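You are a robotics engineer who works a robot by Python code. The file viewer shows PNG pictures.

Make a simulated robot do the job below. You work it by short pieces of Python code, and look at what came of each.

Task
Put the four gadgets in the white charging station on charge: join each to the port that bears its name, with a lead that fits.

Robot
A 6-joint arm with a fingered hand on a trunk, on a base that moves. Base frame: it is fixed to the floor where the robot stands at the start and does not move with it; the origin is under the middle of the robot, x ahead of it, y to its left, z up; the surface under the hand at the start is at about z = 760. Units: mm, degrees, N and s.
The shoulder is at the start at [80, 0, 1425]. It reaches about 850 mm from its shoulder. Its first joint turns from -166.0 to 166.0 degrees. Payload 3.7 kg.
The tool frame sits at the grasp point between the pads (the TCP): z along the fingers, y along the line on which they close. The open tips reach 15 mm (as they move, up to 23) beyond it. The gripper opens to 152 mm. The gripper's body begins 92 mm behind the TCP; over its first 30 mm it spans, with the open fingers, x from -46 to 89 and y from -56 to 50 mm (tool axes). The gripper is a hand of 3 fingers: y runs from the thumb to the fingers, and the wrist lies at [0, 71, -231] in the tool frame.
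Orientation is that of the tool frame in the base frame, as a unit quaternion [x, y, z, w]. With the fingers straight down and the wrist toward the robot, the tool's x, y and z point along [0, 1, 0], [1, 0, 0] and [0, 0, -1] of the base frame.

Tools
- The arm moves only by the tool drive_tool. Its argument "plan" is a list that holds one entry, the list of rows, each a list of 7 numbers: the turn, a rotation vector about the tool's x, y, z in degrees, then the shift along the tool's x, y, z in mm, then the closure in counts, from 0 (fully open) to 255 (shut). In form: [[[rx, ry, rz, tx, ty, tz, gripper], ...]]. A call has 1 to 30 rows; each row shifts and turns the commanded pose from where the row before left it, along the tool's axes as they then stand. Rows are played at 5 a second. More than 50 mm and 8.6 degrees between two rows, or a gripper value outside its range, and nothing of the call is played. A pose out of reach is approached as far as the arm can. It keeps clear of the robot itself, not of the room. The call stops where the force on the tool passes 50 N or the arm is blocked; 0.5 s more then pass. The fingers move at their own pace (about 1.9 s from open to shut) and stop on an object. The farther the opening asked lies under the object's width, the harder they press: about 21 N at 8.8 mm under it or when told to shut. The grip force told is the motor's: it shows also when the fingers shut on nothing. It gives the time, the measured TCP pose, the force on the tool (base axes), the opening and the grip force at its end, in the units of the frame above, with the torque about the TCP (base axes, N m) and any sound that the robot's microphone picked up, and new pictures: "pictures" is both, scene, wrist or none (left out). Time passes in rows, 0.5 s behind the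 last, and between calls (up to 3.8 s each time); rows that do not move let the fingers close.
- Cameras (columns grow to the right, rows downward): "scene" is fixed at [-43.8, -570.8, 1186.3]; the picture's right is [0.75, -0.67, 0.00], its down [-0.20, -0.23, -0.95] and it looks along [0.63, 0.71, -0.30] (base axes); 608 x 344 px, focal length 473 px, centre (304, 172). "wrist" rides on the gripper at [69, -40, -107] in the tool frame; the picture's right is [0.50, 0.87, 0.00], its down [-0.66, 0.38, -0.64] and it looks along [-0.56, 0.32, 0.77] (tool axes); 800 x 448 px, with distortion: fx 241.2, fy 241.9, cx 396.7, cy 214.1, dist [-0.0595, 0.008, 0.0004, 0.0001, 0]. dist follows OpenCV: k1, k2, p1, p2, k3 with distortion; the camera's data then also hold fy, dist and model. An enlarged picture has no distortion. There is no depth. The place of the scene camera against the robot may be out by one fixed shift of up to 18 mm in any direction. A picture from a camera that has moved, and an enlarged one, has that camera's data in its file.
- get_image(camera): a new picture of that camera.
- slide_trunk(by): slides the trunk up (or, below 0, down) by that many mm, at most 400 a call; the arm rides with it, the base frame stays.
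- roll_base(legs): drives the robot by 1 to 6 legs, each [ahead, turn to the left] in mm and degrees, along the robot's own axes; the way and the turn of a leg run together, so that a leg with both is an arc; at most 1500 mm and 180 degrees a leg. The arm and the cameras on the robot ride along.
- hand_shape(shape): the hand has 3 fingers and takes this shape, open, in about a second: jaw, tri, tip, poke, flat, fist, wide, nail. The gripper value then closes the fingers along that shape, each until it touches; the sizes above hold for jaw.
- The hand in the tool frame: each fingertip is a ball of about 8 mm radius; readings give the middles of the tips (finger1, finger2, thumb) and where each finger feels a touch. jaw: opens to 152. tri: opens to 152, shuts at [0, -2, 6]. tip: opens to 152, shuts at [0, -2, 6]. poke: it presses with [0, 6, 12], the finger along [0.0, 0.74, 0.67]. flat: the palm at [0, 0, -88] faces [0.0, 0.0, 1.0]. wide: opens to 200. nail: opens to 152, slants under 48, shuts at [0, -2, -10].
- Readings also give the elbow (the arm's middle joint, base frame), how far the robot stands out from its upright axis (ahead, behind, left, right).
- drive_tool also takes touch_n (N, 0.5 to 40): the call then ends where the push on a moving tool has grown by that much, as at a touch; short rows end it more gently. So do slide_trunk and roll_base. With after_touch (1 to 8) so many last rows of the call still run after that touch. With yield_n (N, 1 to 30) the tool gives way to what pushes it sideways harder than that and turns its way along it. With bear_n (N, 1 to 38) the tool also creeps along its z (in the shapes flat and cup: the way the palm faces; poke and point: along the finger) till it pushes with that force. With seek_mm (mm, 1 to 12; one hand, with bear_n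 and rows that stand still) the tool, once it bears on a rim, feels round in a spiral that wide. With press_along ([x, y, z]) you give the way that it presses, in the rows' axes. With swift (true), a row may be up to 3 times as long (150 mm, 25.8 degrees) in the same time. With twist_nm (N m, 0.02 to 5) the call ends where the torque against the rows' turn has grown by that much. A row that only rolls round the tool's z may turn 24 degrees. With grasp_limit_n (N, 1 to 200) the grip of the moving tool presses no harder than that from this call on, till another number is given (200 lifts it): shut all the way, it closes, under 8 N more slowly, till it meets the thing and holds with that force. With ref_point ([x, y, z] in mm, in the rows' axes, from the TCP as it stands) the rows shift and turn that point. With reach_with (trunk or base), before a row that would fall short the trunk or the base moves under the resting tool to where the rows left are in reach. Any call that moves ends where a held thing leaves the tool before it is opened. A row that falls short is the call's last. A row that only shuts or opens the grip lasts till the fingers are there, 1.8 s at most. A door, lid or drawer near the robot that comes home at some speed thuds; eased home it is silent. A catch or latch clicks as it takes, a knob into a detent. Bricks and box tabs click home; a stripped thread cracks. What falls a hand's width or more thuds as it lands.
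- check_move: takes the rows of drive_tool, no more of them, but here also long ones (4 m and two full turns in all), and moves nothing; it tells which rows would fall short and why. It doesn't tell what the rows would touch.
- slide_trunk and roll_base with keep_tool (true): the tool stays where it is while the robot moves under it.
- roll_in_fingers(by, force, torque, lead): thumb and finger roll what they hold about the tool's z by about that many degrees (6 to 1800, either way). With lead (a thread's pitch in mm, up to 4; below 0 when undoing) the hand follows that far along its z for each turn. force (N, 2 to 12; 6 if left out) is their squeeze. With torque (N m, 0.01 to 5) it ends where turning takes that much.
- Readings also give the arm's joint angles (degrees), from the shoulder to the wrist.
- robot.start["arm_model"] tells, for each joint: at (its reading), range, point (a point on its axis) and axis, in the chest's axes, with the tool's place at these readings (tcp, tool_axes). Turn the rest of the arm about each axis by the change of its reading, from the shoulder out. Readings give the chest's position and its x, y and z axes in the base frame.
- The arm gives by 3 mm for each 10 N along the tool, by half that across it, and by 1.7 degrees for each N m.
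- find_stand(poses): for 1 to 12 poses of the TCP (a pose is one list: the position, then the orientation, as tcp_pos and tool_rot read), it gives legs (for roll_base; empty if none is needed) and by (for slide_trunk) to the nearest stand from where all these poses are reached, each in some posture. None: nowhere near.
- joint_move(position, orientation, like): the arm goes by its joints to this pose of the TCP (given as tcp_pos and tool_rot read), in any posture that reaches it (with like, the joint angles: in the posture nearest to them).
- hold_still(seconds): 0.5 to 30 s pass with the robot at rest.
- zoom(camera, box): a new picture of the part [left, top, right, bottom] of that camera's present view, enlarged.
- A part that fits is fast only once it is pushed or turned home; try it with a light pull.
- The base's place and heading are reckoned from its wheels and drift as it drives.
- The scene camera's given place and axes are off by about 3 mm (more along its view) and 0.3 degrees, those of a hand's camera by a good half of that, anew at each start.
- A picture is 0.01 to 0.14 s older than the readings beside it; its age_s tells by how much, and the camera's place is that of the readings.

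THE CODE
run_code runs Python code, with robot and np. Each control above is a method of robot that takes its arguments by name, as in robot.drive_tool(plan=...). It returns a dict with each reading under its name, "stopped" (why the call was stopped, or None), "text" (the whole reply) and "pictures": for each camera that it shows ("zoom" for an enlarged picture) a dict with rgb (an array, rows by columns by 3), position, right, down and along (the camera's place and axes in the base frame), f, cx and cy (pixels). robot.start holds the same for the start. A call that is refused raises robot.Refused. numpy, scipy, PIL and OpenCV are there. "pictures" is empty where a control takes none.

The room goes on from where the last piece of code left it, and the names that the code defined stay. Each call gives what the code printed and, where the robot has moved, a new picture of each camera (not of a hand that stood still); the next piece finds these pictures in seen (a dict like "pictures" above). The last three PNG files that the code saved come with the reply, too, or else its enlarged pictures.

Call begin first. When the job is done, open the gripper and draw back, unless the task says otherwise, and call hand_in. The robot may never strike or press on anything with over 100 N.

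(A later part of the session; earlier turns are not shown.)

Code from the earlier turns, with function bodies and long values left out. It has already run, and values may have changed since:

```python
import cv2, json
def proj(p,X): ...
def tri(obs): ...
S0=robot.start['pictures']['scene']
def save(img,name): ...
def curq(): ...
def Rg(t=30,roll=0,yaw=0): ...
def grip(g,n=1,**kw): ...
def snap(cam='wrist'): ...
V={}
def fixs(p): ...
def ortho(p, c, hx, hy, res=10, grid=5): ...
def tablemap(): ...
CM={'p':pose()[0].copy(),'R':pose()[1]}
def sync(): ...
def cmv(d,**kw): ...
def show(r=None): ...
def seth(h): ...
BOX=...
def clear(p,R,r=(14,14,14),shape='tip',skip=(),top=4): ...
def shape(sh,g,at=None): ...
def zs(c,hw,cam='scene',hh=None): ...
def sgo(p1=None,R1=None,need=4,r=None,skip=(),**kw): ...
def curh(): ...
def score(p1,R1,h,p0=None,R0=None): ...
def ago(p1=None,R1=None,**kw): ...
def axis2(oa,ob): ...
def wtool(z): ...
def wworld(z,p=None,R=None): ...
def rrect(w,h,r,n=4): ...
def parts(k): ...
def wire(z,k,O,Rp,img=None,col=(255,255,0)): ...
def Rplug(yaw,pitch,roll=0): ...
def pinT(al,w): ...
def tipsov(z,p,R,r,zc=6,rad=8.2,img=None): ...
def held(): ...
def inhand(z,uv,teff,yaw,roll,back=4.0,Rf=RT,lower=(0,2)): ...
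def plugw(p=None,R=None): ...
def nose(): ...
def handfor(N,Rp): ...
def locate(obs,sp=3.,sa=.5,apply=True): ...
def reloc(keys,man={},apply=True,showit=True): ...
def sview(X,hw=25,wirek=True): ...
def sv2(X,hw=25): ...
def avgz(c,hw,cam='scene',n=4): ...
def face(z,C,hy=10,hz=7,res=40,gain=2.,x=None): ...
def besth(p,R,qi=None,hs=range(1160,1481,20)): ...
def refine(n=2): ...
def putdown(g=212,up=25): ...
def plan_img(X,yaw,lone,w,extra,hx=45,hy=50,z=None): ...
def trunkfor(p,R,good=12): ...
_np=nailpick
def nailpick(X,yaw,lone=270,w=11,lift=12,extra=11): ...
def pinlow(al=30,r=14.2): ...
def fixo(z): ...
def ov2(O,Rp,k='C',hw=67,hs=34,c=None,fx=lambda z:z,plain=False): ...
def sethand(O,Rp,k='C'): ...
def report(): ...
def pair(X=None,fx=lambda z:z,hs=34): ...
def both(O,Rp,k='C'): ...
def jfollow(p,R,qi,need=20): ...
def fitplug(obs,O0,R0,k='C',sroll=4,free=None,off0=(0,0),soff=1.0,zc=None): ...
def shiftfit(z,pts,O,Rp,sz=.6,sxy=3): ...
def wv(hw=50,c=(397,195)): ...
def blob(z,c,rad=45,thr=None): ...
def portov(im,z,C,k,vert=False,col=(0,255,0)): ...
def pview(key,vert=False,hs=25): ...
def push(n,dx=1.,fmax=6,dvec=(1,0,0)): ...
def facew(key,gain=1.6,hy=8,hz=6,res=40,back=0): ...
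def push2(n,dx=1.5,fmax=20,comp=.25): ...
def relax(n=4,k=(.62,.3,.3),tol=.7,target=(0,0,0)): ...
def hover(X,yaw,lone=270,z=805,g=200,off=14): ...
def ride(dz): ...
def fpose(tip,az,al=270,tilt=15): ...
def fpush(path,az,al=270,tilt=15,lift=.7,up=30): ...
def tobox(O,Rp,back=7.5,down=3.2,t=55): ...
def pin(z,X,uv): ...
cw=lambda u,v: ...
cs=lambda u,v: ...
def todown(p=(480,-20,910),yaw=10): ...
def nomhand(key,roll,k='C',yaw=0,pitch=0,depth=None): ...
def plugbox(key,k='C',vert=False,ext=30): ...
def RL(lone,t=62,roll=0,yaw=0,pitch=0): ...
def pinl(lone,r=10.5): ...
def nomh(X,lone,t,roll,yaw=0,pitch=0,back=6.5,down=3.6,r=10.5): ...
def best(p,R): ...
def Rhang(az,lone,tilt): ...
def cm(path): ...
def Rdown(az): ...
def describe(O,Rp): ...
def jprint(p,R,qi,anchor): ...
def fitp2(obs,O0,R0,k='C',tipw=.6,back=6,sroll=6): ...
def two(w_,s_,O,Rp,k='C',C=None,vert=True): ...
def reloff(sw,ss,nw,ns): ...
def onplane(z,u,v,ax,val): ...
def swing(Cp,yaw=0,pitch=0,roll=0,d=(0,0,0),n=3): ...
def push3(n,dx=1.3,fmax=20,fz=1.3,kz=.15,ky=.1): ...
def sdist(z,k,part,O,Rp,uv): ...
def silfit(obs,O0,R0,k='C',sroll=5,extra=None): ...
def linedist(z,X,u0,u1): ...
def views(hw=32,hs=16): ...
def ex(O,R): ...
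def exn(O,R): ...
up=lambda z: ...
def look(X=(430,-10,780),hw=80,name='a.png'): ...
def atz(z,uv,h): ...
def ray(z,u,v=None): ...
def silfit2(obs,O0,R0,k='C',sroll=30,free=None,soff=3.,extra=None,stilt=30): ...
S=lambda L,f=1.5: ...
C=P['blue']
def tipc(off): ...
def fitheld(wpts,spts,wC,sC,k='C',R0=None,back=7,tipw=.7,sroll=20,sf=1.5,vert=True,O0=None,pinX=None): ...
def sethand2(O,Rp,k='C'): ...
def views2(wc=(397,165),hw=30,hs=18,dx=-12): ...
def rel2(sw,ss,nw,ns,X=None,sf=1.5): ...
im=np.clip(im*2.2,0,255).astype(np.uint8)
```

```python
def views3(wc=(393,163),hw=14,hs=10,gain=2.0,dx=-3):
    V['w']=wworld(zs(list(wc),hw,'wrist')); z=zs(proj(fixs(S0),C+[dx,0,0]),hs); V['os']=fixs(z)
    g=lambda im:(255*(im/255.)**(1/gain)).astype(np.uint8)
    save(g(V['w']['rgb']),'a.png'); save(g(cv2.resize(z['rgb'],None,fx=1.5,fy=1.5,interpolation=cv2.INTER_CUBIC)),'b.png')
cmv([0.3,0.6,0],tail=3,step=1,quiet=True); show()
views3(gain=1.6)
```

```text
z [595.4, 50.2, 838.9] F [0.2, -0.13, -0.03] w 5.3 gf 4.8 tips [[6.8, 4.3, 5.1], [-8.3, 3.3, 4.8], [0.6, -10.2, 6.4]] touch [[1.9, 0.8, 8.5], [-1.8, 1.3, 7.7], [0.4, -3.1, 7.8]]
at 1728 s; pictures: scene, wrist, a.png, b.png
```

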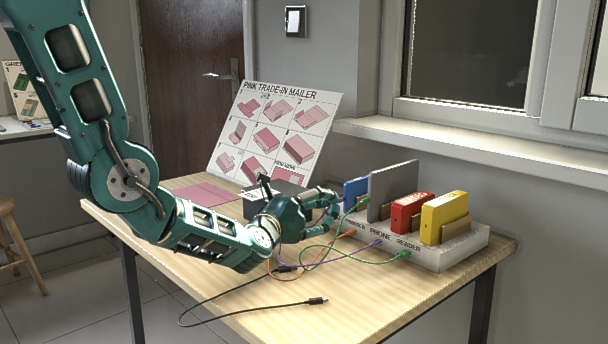

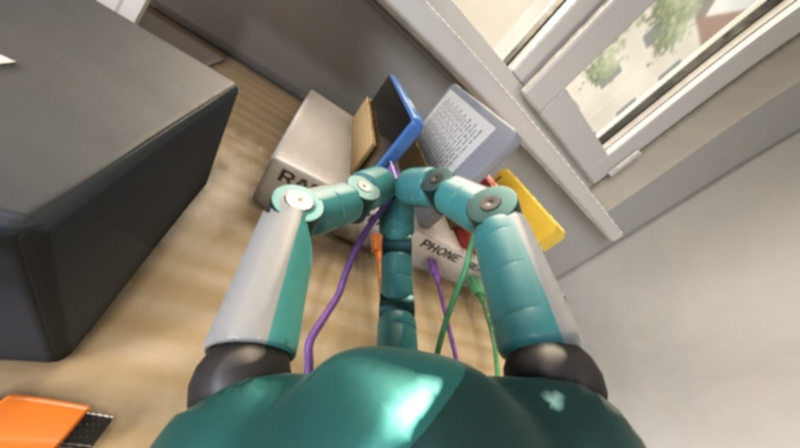

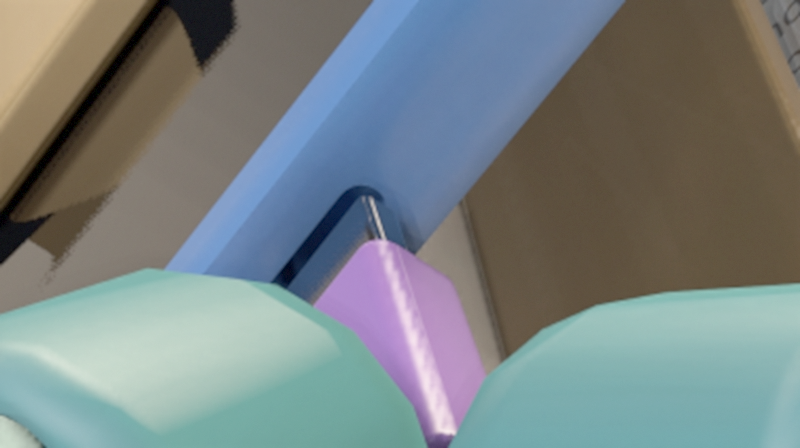

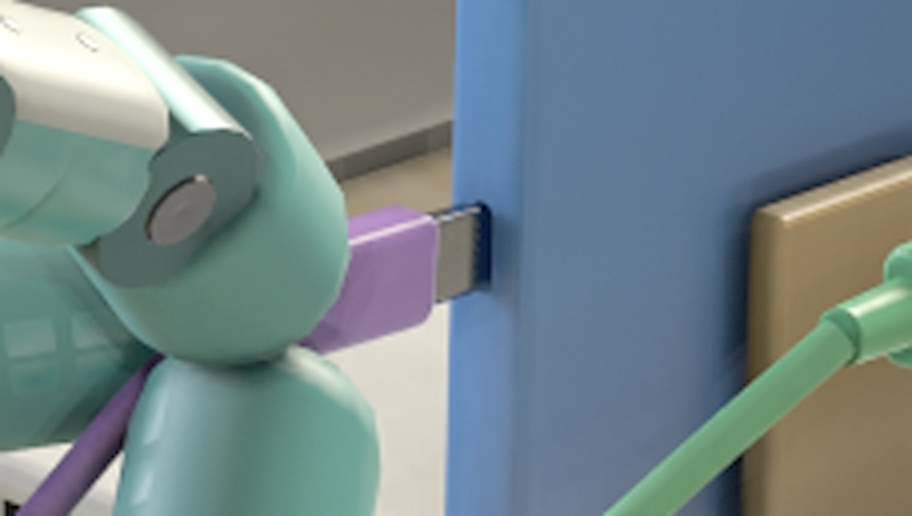

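```python
d=rel2((372,189),(481,201),(378,201),(470,208),C+[0,0,4.15])
grip(255,2,grasp_limit_n=4)
push(6,1,2.5); show()
views3(gain=1.6)
```

```text
pin [ 0.23 -0.38]
pin [-0.02  0.3 ]
nose - socket [-1.41 -0.11 -0.06] [0.2 0.2]
0 p [595.4, 50.2, 838.9] F [ 0.13  0.17 -0.11] w 4.5 gf 3.8  {}
1 p [596.3, 48.9, 840.8] F [-0.74 -0.07 -0.14] w 4.6 gf 3.8  {}
2 p [597.7, 50.2, 839.3] F [-1.5  -0.31  0.2 ] w 4.6 gf 4.2  {}
3 p [598.1, 50.3, 839.4] F [-2.45 -0.44  0.01] w 4.6 gf 4.1  {}
4 p [597.7, 49.3, 840.1] F [-3.42 -0.45  0.12] w 5.1 gf 4.5  {}
z [597.7, 49.3, 840.1] F [-3.42, -0.45, 0.12] w 5.1 gf 4.5 tips [[6.8, 4.3, 5.1], [-8.0, 3.6, 4.5], [0.6, -10.2, 6.4]] touch [[2.5, 0.2, 6.9], [-2.6, 0.6, 8.1], [-0.5, -2.7, 8.2]]
at 1733 s; pictures: scene, wrist, a.png, b.png
```

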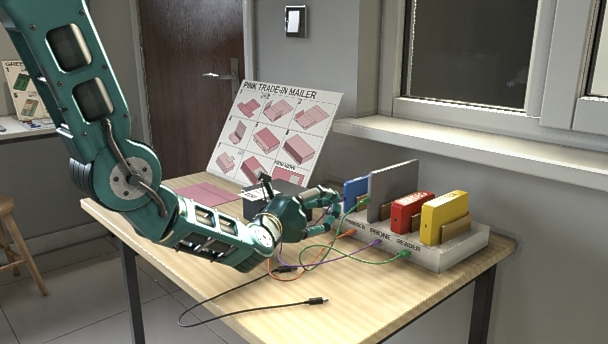

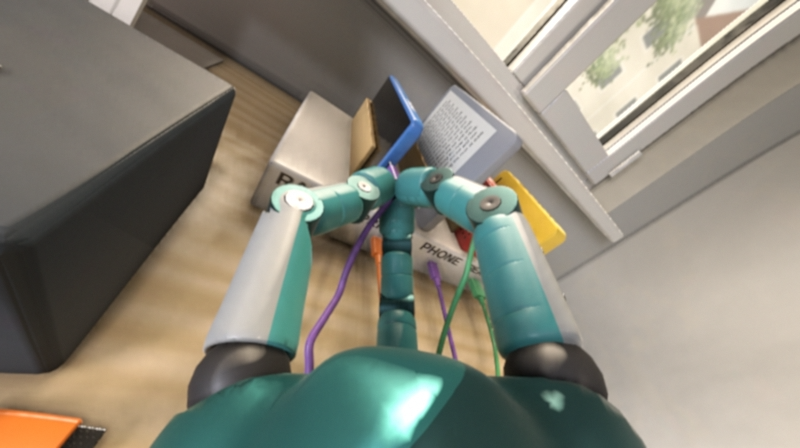

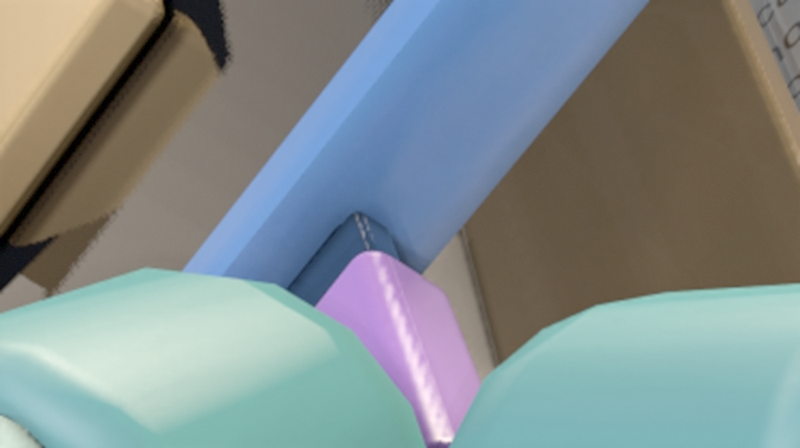

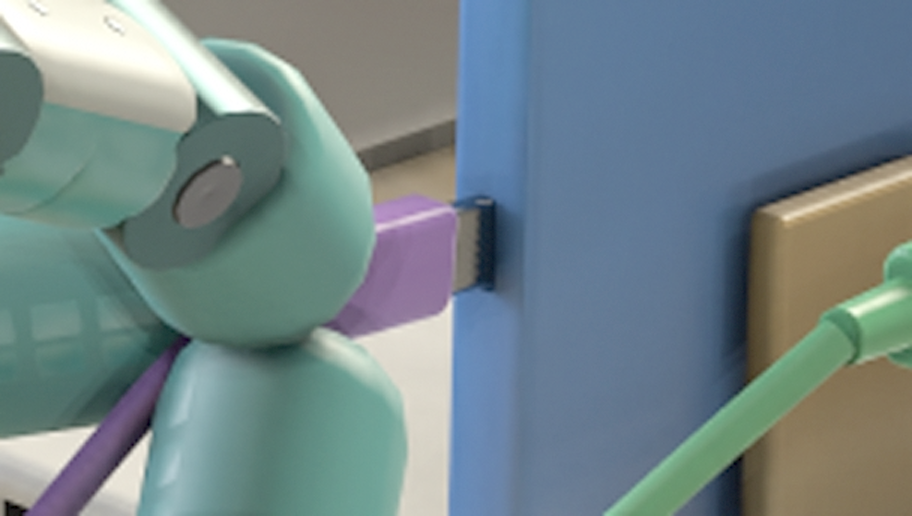

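```python
push3(3,1.2,fmax=6,fz=0,kz=0,ky=0); show()
grip(255,3,grasp_limit_n=12); show()
views3(gain=1.6,hs=16)
```

```text
0 p [598.2, 49.6, 839.7] F [-4.95  0.08  0.11] w 5.2 gf 3.7  
1 p [600.5, 48.5, 839.4] F [-6.11 -0.53  0.06] w 5.3 gf 3.8  
z [600.5, 48.5, 839.4] F [-6.11, -0.53, 0.06] w 5.3 gf 3.8 tips [[6.8, 4.3, 5.1], [-8.0, 3.6, 4.5], [0.6, -10.2, 6.4]] touch [[2.0, 1.1, 6.7], [-2.5, 1.1, 6.9], [0.0, -2.7, 7.5]] 
z [600.7, 48.4, 839.5] F [-5.72, -0.27, 0.43] w 5.3 gf 11.4 tips [[7.0, 3.6, 4.8], [-7.9, 4.3, 5.4], [0.0, -8.5, 5.2]] touch [[1.9, 1.6, 6.8], [-1.6, 1.6, 7.4], [-0.6, -3.8, 7.3]]
at 1736 s; pictures: scene, wrist, a.png, b.png
```

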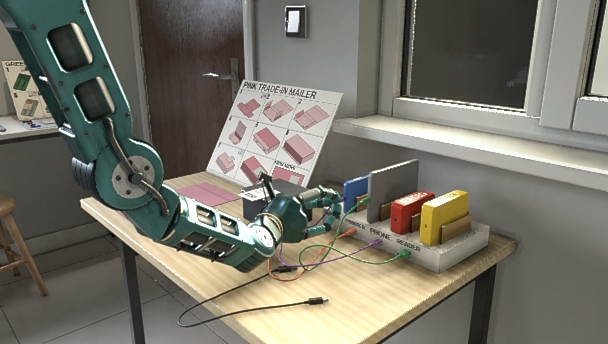

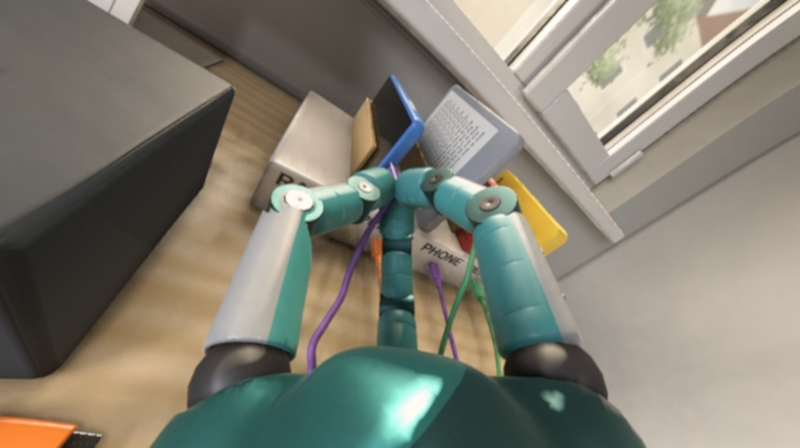

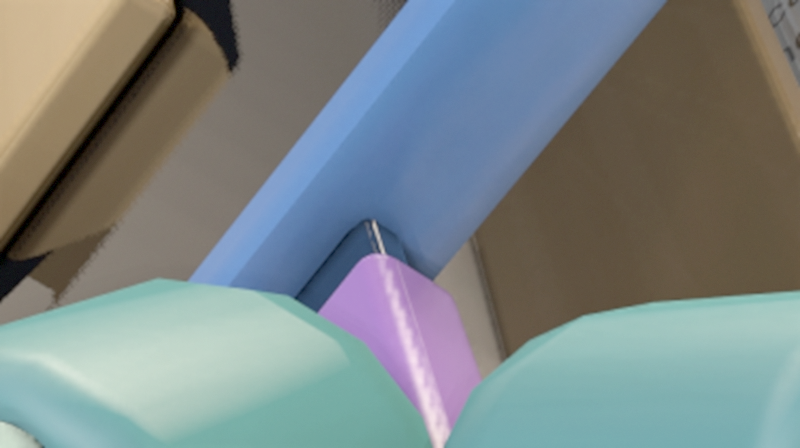

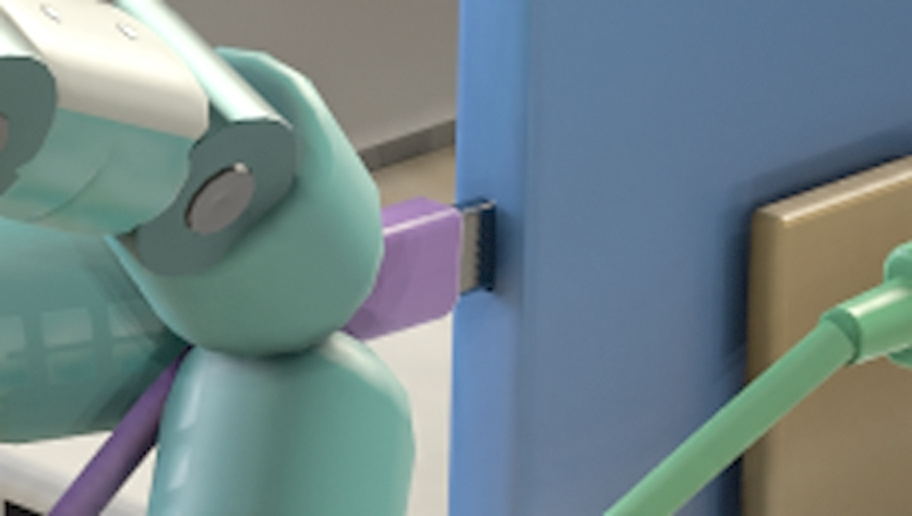

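```python
push3(5,1.4,fmax=11.5,fz=0.3,kz=0,ky=0); show()
views3(gain=1.6,hs=26)
```

```text
0 p [601.0, 48.2, 839.9] F [-6.83  0.07  0.17] w 5.9 gf 12.3  
1 p [601.2, 49.6, 840.0] F [-7.92 -0.23  0.34] w 5.9 gf 11.9  
2 p [600.8, 50.5, 838.5] F [-9.    0.32  0.66] w 5.9 gf 12.1  
3 p [601.7, 49.7, 838.5] F [-11.01  -0.28   0.15] w 6.0 gf 12.0  
4 p [603.4, 50.5, 837.3] F [-13.09  -0.25   0.08] w 5.9 gf 12.1  
z [603.4, 50.5, 837.3] F [-13.09, -0.25, 0.08] w 5.9 gf 12.1 tips [[7.0, 3.6, 4.8], [-7.9, 4.3, 5.4], [0.0, -8.5, 5.2]] touch [[1.5, 1.6, 6.0], [-2.0, 1.2, 6.6], [0.0, -3.6, 5.5]]
at 1740 s; pictures: scene, wrist, a.png, b.png
```

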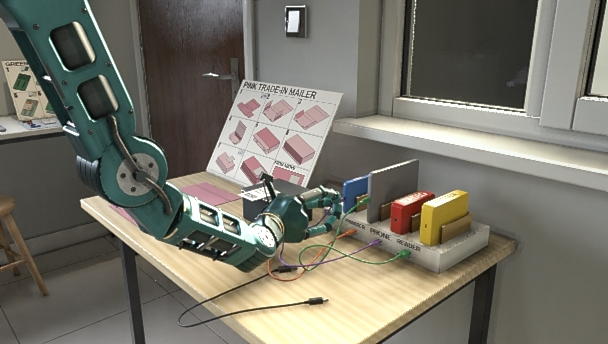

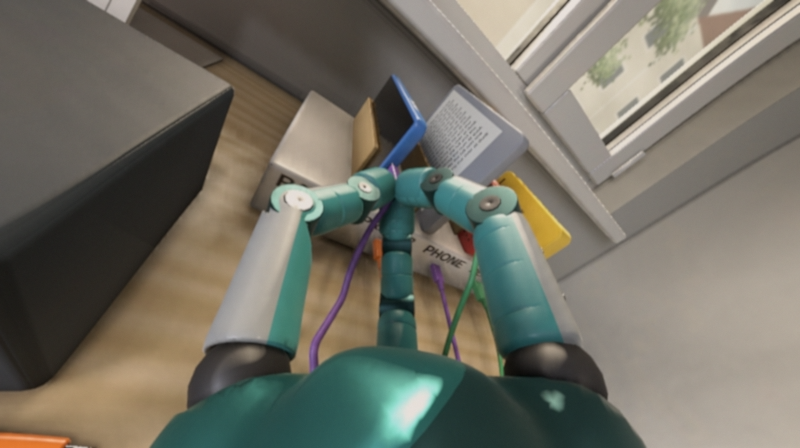

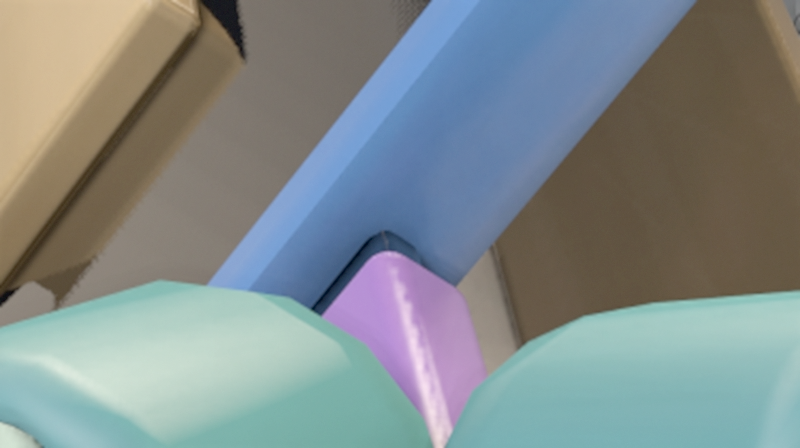

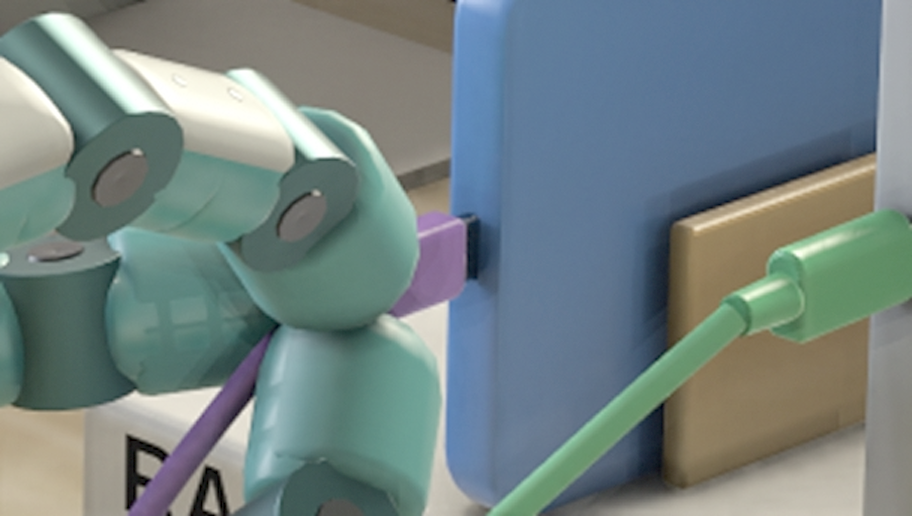

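```python
push3(7,1.3,fmax=19.5,fz=0.3,kz=0,ky=0); show()
views3(gain=1.6,hs=26)
```

```text
0 p [603.7, 50.5, 837.3] F [-13.73  -0.41  -0.31] w 5.9 gf 12.2  
1 p [605.2, 49.9, 836.9] F [-14.75  -0.53  -1.19] w 5.9 gf 11.9  
2 p [604.9, 49.9, 837.0] F [-15.44  -0.38  -0.43] w 5.9 gf 11.8  
3 p [607.6, 49.6, 837.8] F [-13.69  -0.16  -0.2 ] w 5.9 gf 12.4  snap
z [607.6, 49.6, 837.8] F [-13.69, -0.16, -0.2] w 5.9 gf 12.4 tips [[7.0, 3.6, 4.8], [-7.9, 4.3, 5.4], [0.0, -8.5, 5.2]] touch [[1.4, 1.2, 5.0], [-2.6, 0.9, 6.3], [-0.1, -3.6, 6.2]]
at 1744 s; pictures: scene, wrist, a.png, b.png
```

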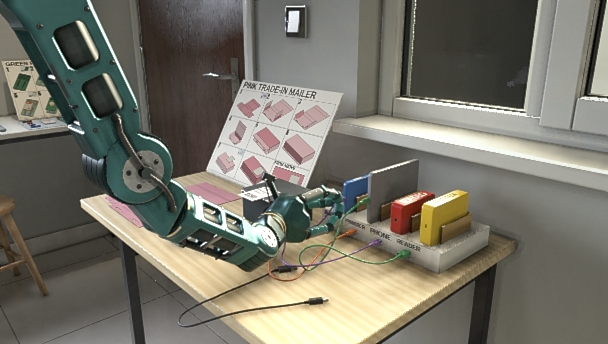

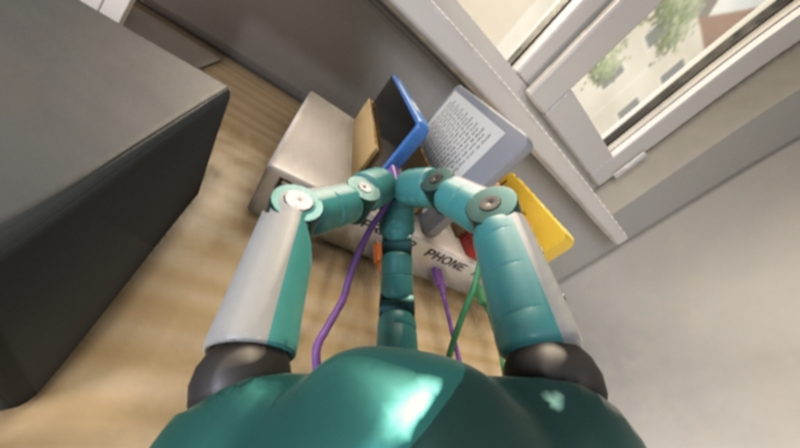

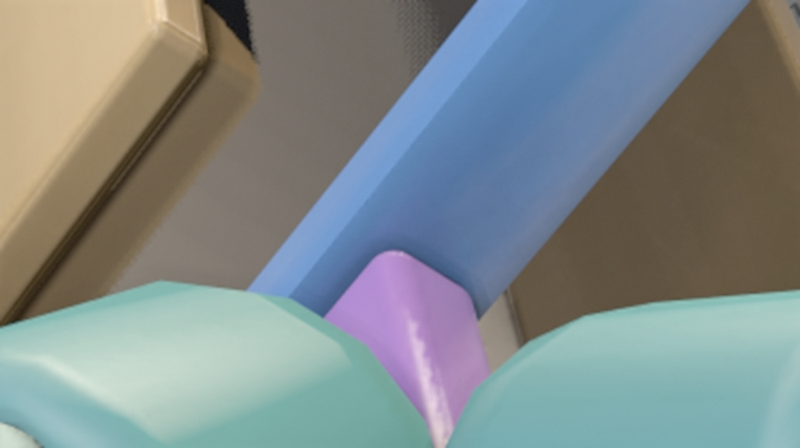

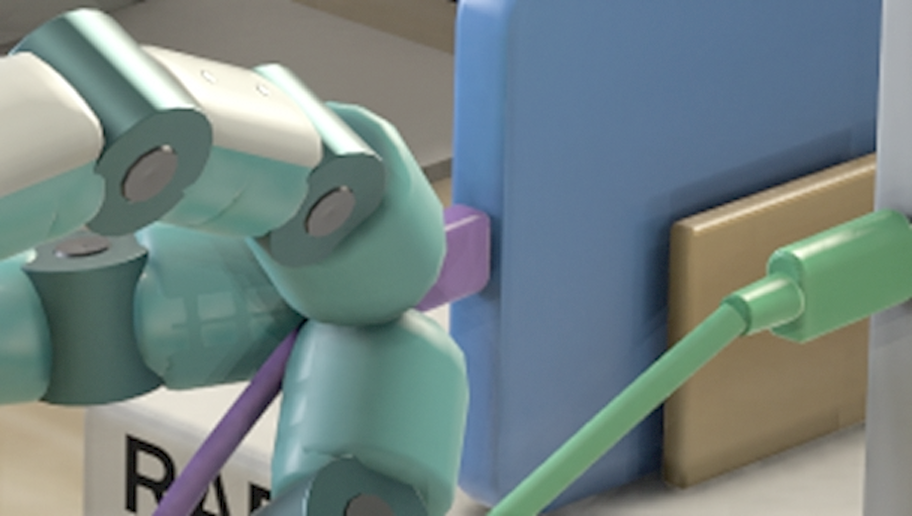

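```python
relax(4,k=(.5,.2,.2))
grip(210,3,grasp_limit_n=200); sync(); show()
BOX['blue_b']=([610,47,834],[639,54,846])
cmv([-14,0,2],step=4,tail=1,touch_n=2,quiet=True); show()
sgo([570,45,880],RL(0,84),step=6,astep=3,tail=1,touch_n=2,need=-5); show()
look(X=(540,0,820),hw=100,name='a.png')
```

```text
F [-5.71, -0.49, -0.48]  
  F [-1.82, -0.28, -0.64]  
  F [-1.53, -0.21, -1.0]  
  F [-0.9, -0.23, -0.41]  
z [605.1, 49.0, 837.7] F [-0.51, 0.03, 0.01] w 27.0 gf 0.0 tips [[18.8, 11.3, 7.0], [-18.9, 11.0, 5.6], [0.3, -22.2, 6.4]] touch None 
z [590.8, 49.6, 841.4] F [-0.1, 0.1, -0.1] w 27.0 gf 0.0 tips [[18.8, 11.3, 7.0], [-18.9, 11.0, 5.6], [0.3, -22.2, 6.4]] touch None 
z [570.1, 45.6, 881.2] F [-0.3, -0.5, -0.1] w 27.0 gf 0.1 tips [[18.8, 11.3, 7.0], [-18.9, 11.0, 5.6], [0.3, -22.2, 6.4]] touch None
at 1753 s; pictures: scene, wrist, a.png
```

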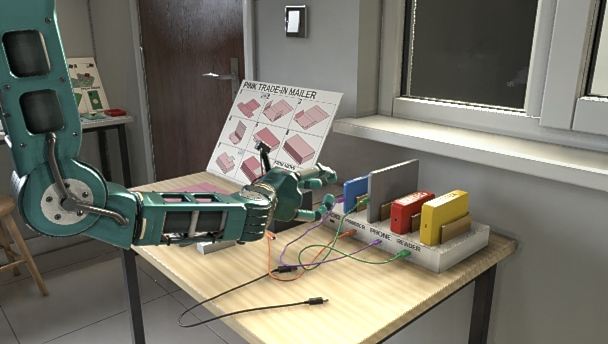

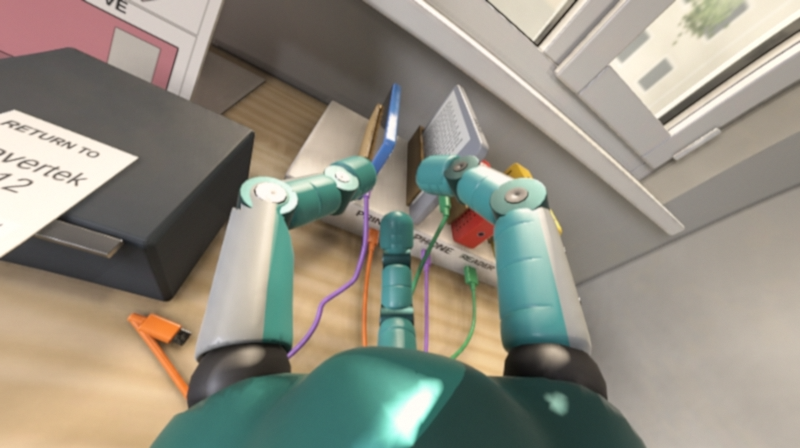

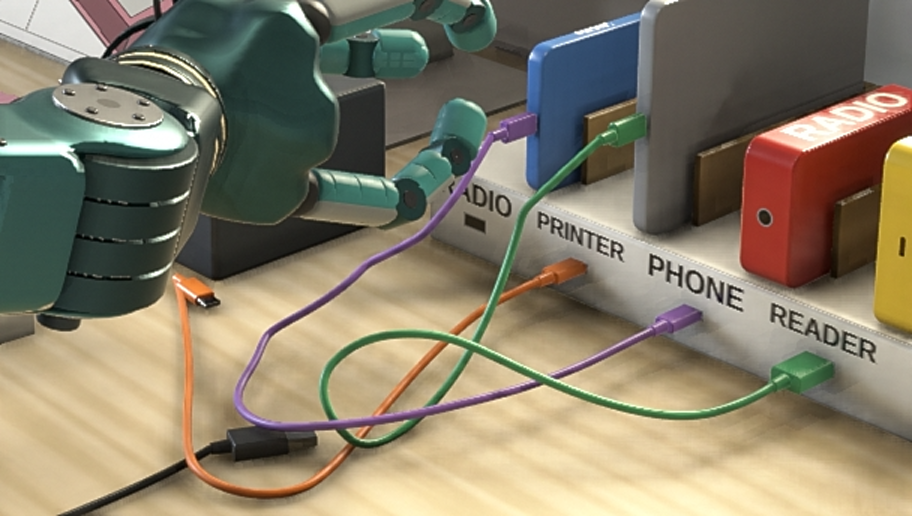

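```python
ago([520,0,930],RL(10,70),step=12,astep=4); shape('nail',200); ride(60); jfollow([440,40,920],Rg(0,0,10),[0,15,80,-40,-95,-105])
im,z=tablemap(); save(im,'a.png')
zw=wworld(snap('wrist')); save(ortho(zw,[460,0,762],200,230,res=2.4,grid=25),'b.png'); print(curh())
```

```text
jpath [ -17.   13.  101.  -44. -113. -101.] (((70.5, 'label', 'f10'), 256, [499.0, 88.0, 907.0]), 256, 900.0)
q [ -17.3   13.2  100.9  -43.4 -112.8 -100.9] miss [0.6 0.4 1.9] []
1401.7
at 1769 s; pictures: scene, wrist, a.png, b.png
```

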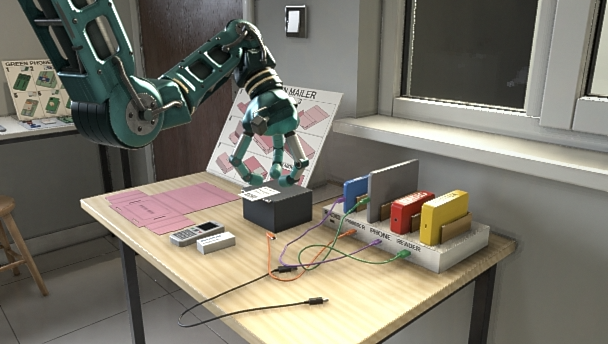

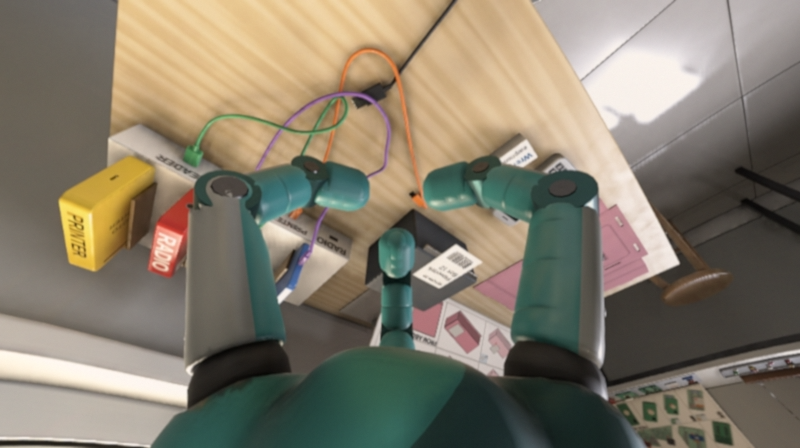

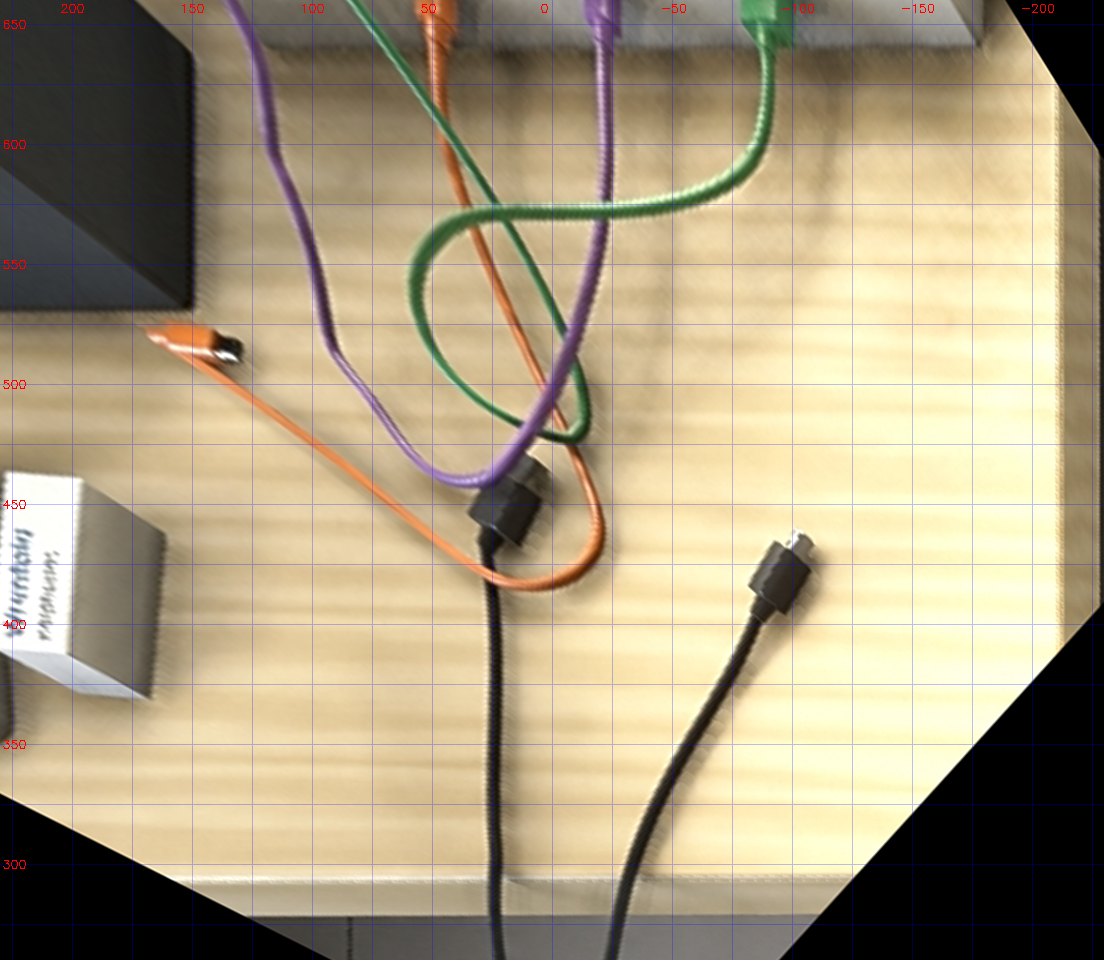

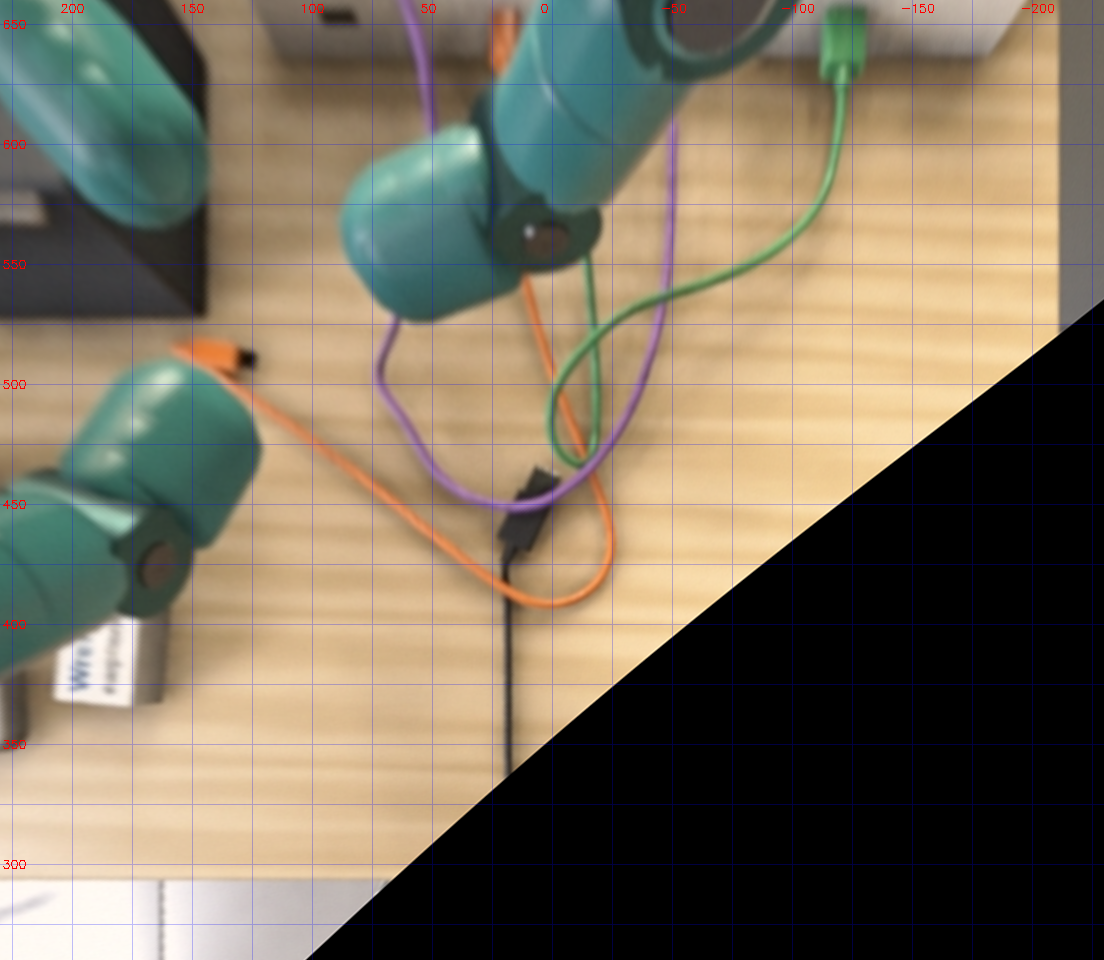

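```python
X=[475,101]
for yaw in (-6,-12):
    print(clear(np.array([X[0],X[1],759.]),Rg(0,0,yaw),(18,18,18),'nail',skip=('table',)))
trunkfor([X[0],X[1],800],Rg(0,0,-6))
ago([460,90,880],Rg(0,0,-6),step=20,astep=6,g=215)
hover(X,-6,z=812,g=218,off=10); print(curh(),curq())
save(plan_img(X,-6,30,3.3,14,hx=50,hy=60),'a.png')
```

```text
[(3.7, 'box', 'f22'), (7.3, 'box', 'f21'), (15.9, 'ear', 'f11'), (17.9, 'ear', 'f12')]
[(9.6, 'box', 'f22'), (12.3, 'ear', 'f11'), (12.6, 'box', 'f21'), (15.0, 'ear', 'f12')]
trunk -> 1445
refine [ 0.4   1.1  -1.87] [-0.11  0.01  0.35]
1444.2 [-23.1  28.   43.2 -34.5 -92.7 -56. ]
at 1774 s; pictures: scene, wrist, a.png
```

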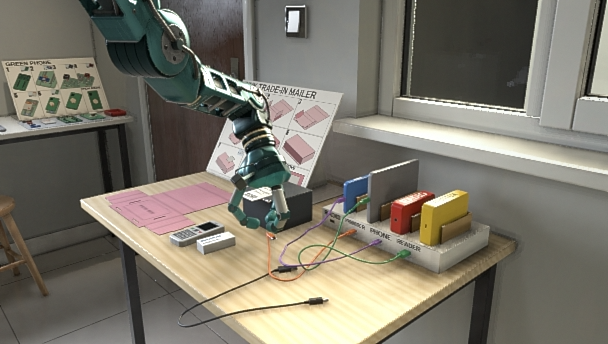

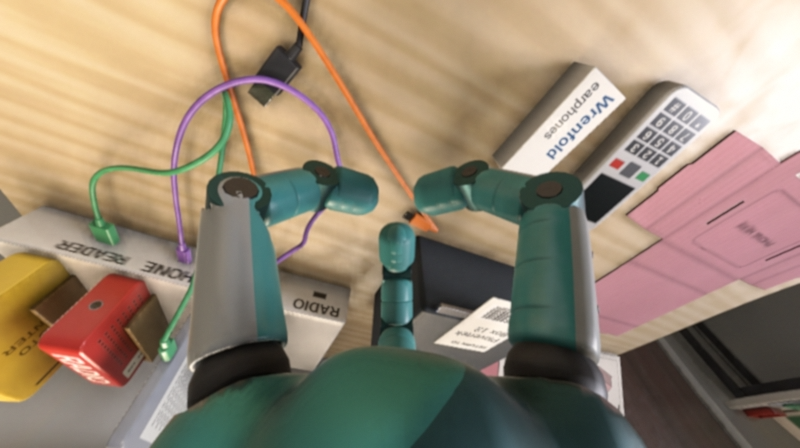

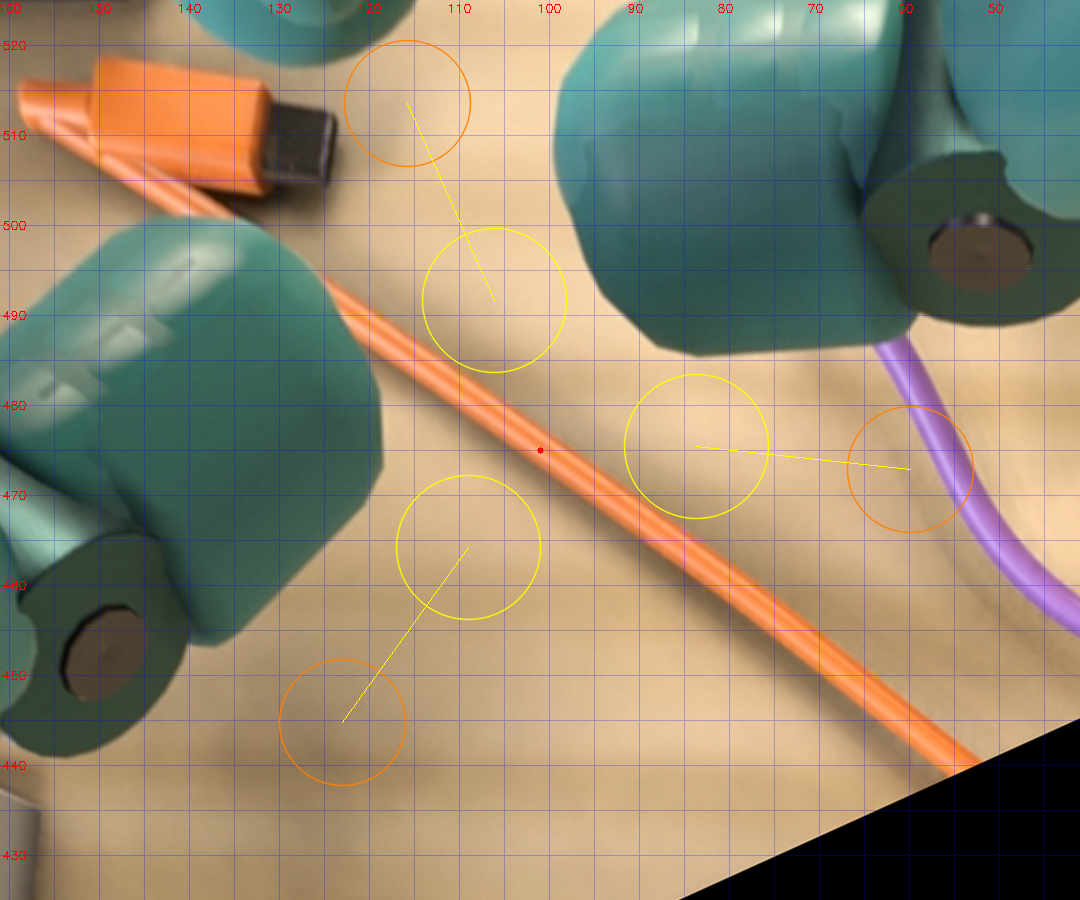

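```python
X=[473.7,99.0]
print(clear(np.array([X[0]+2,X[1]-1.5,758.]),Rg(0,0,-9),(17,17,17),'nail',skip=('table',)))
print(nailpick(X,-9,30,3.3,lift=16,extra=15))
sgo(CM['p']+[-25,-8,20],step=6,tail=1,touch_n=3,need=2); show()
look(X=(460,70,780),hw=70,name='a.png')
```

```text
[(10.3, 'box', 'f22'), (13.6, 'box', 'f21'), (16.8, 'ear', 'f11'), (18.0, 'ear', 'f12')]
trunk -> 1406
Traceback (most recent call last):
  File "code139", line 9, in nailpick
    trunkfor([X[0],X[1],755],Rg(0,0,yaw)); return _np(X,yaw,lone,w,lift,extra)
                                                  ~~~^^^^^^^^^^^^^^^^^^^^^^^^^
  File "code58", line 6, in nailpick
    r=cmv([0,0,-21],step=1,touch_n=2.5,quiet=True); show()
  File "code28", line 20, in cmv
    def cmv(d,**kw): return cgo(CM['p']+np.array(d,float),**kw)
                            ~~~^^^^^^^^^^^^^^^^^^^^^^^^^^^^^^^^
  File "code28", line 10, in cgo
    if me>0.5 or mm<0.5: raise Exception(f'unreachable {q} {mm} {me}')
                         ^^^^^^^^^^^^^^^^^^^^^^^^^^^^^^^^^^^^^^^^^^^^^
Exception: unreachable [-22.4   40.32  13.5  -33.92 -79.3  -44.42] 11.497844069022205 2.370801334465505
at 1776 s; pictures: scene, wrist
```

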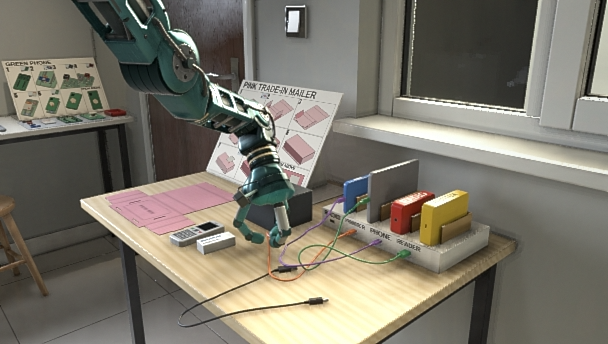

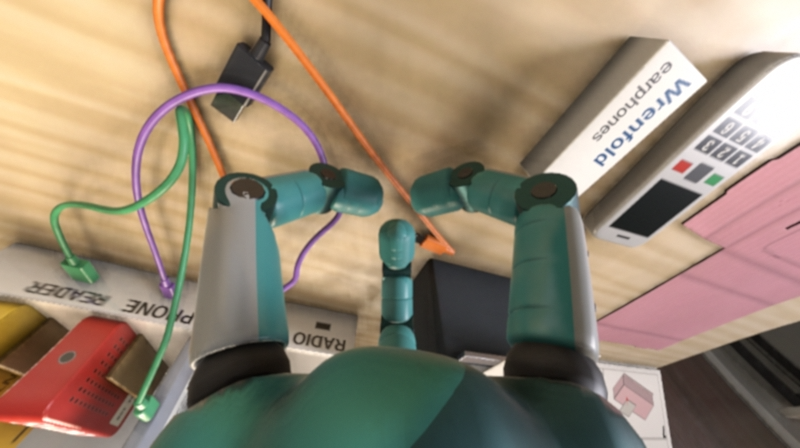

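```python
for h in (1340,1360,1380,1395): print(h,round(score(np.array([476,97.5,754.]),Rg(0,0,-9),h),1),round(score(np.array([440,85,810.]),Rg(0,0,5),h),1))
keep=dict(CM); seth(1372); print(CM['p']-keep['p']); refine(1)
save(plan_img(X,-9,30,3.3,15,hx=40,hy=50),'a.png')
```

```text
1340 6.7 3.7
1360 10.8 7.0
1380 15.5 10.4
1395 12.7 13.0
[-0.66 -0.21  0.9 ]
refine [ 0.07  0.07 -0.4 ] [ 0.08 -0.01 -0.  ]
at 1778 s; pictures: scene, wrist, a.png
```

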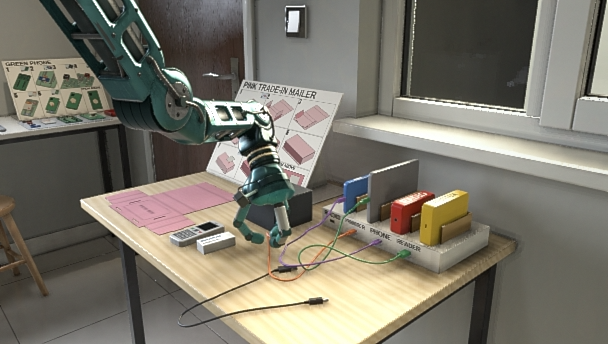

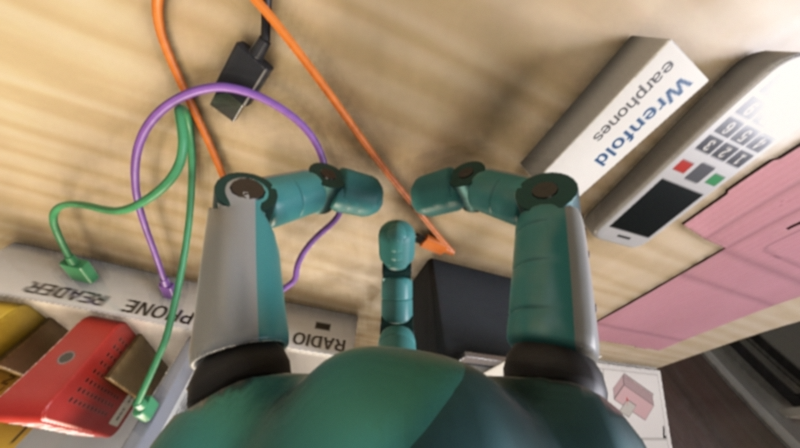

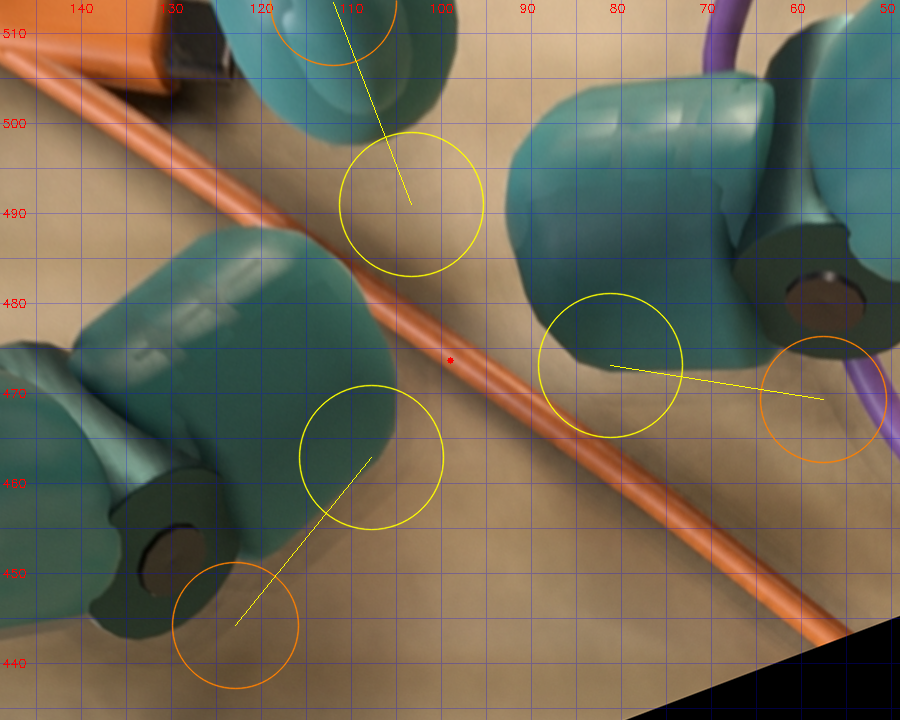

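```python
X=[474.6,98.2]
print(_np(X,-9,30,3.3,16,15))
sgo(CM['p']+[-25,-5,18],step=6,tail=1,touch_n=3,need=2); show()
look(X=(460,70,780),hw=70,name='a.png')
```

```text
z [476.2, 96.6, 757.7] F [0.0, -0.4, 1.9] w 18.6 gf 0.1 tips [[15.0, 8.7, -9.8], [-15.0, 9.6, -10.1], [-0.2, -16.2, -10.0]] touch [None, None, [0.3, -17.0, -2.0]] stopped in row 20: the force on the tool changed by as much as was asked; the commanded pose now lies on the row's line, as far along as the tool got
z [476.2, 96.7, 757.4] F [-0.1, 0.07, 1.87] w 19.3 gf 0.0 tips [[15.0, 8.7, -9.8], [-15.0, 9.6, -10.1], [-0.2, -17.6, -9.1]] touch [[15.5, 8.9, -1.8], [-15.2, 8.9, -2.4], [0.0, -17.5, -1.5]] 
z [476.6, 96.9, 758.9] F [-0.34, -0.36, 4.11] w 0.0 gf 1.6 tips [[7.9, 4.9, -8.5], [-8.2, 5.1, -8.1], [0.0, -8.0, -8.8]] touch [[7.3, 5.0, -0.7], [-8.2, 4.5, -0.5], [0.3, -8.2, -1.1]] 
z [476.0, 95.9, 772.7] F [0.04, -0.23, 0.22] w 0.0 gf 5.0 tips [[7.9, 4.9, -8.5], [-7.0, 3.8, -8.7], [0.0, -8.0, -8.8]] touch None 
False
z [450.9, 90.2, 790.1] F [1.2, -0.4, -0.7] w 0.0 gf 5.1 tips [[7.9, 4.9, -8.5], [-7.0, 3.8, -8.7], [0.0, -8.0, -8.8]] touch None
at 1788 s; pictures: scene, wrist, pick.png, a.png
```

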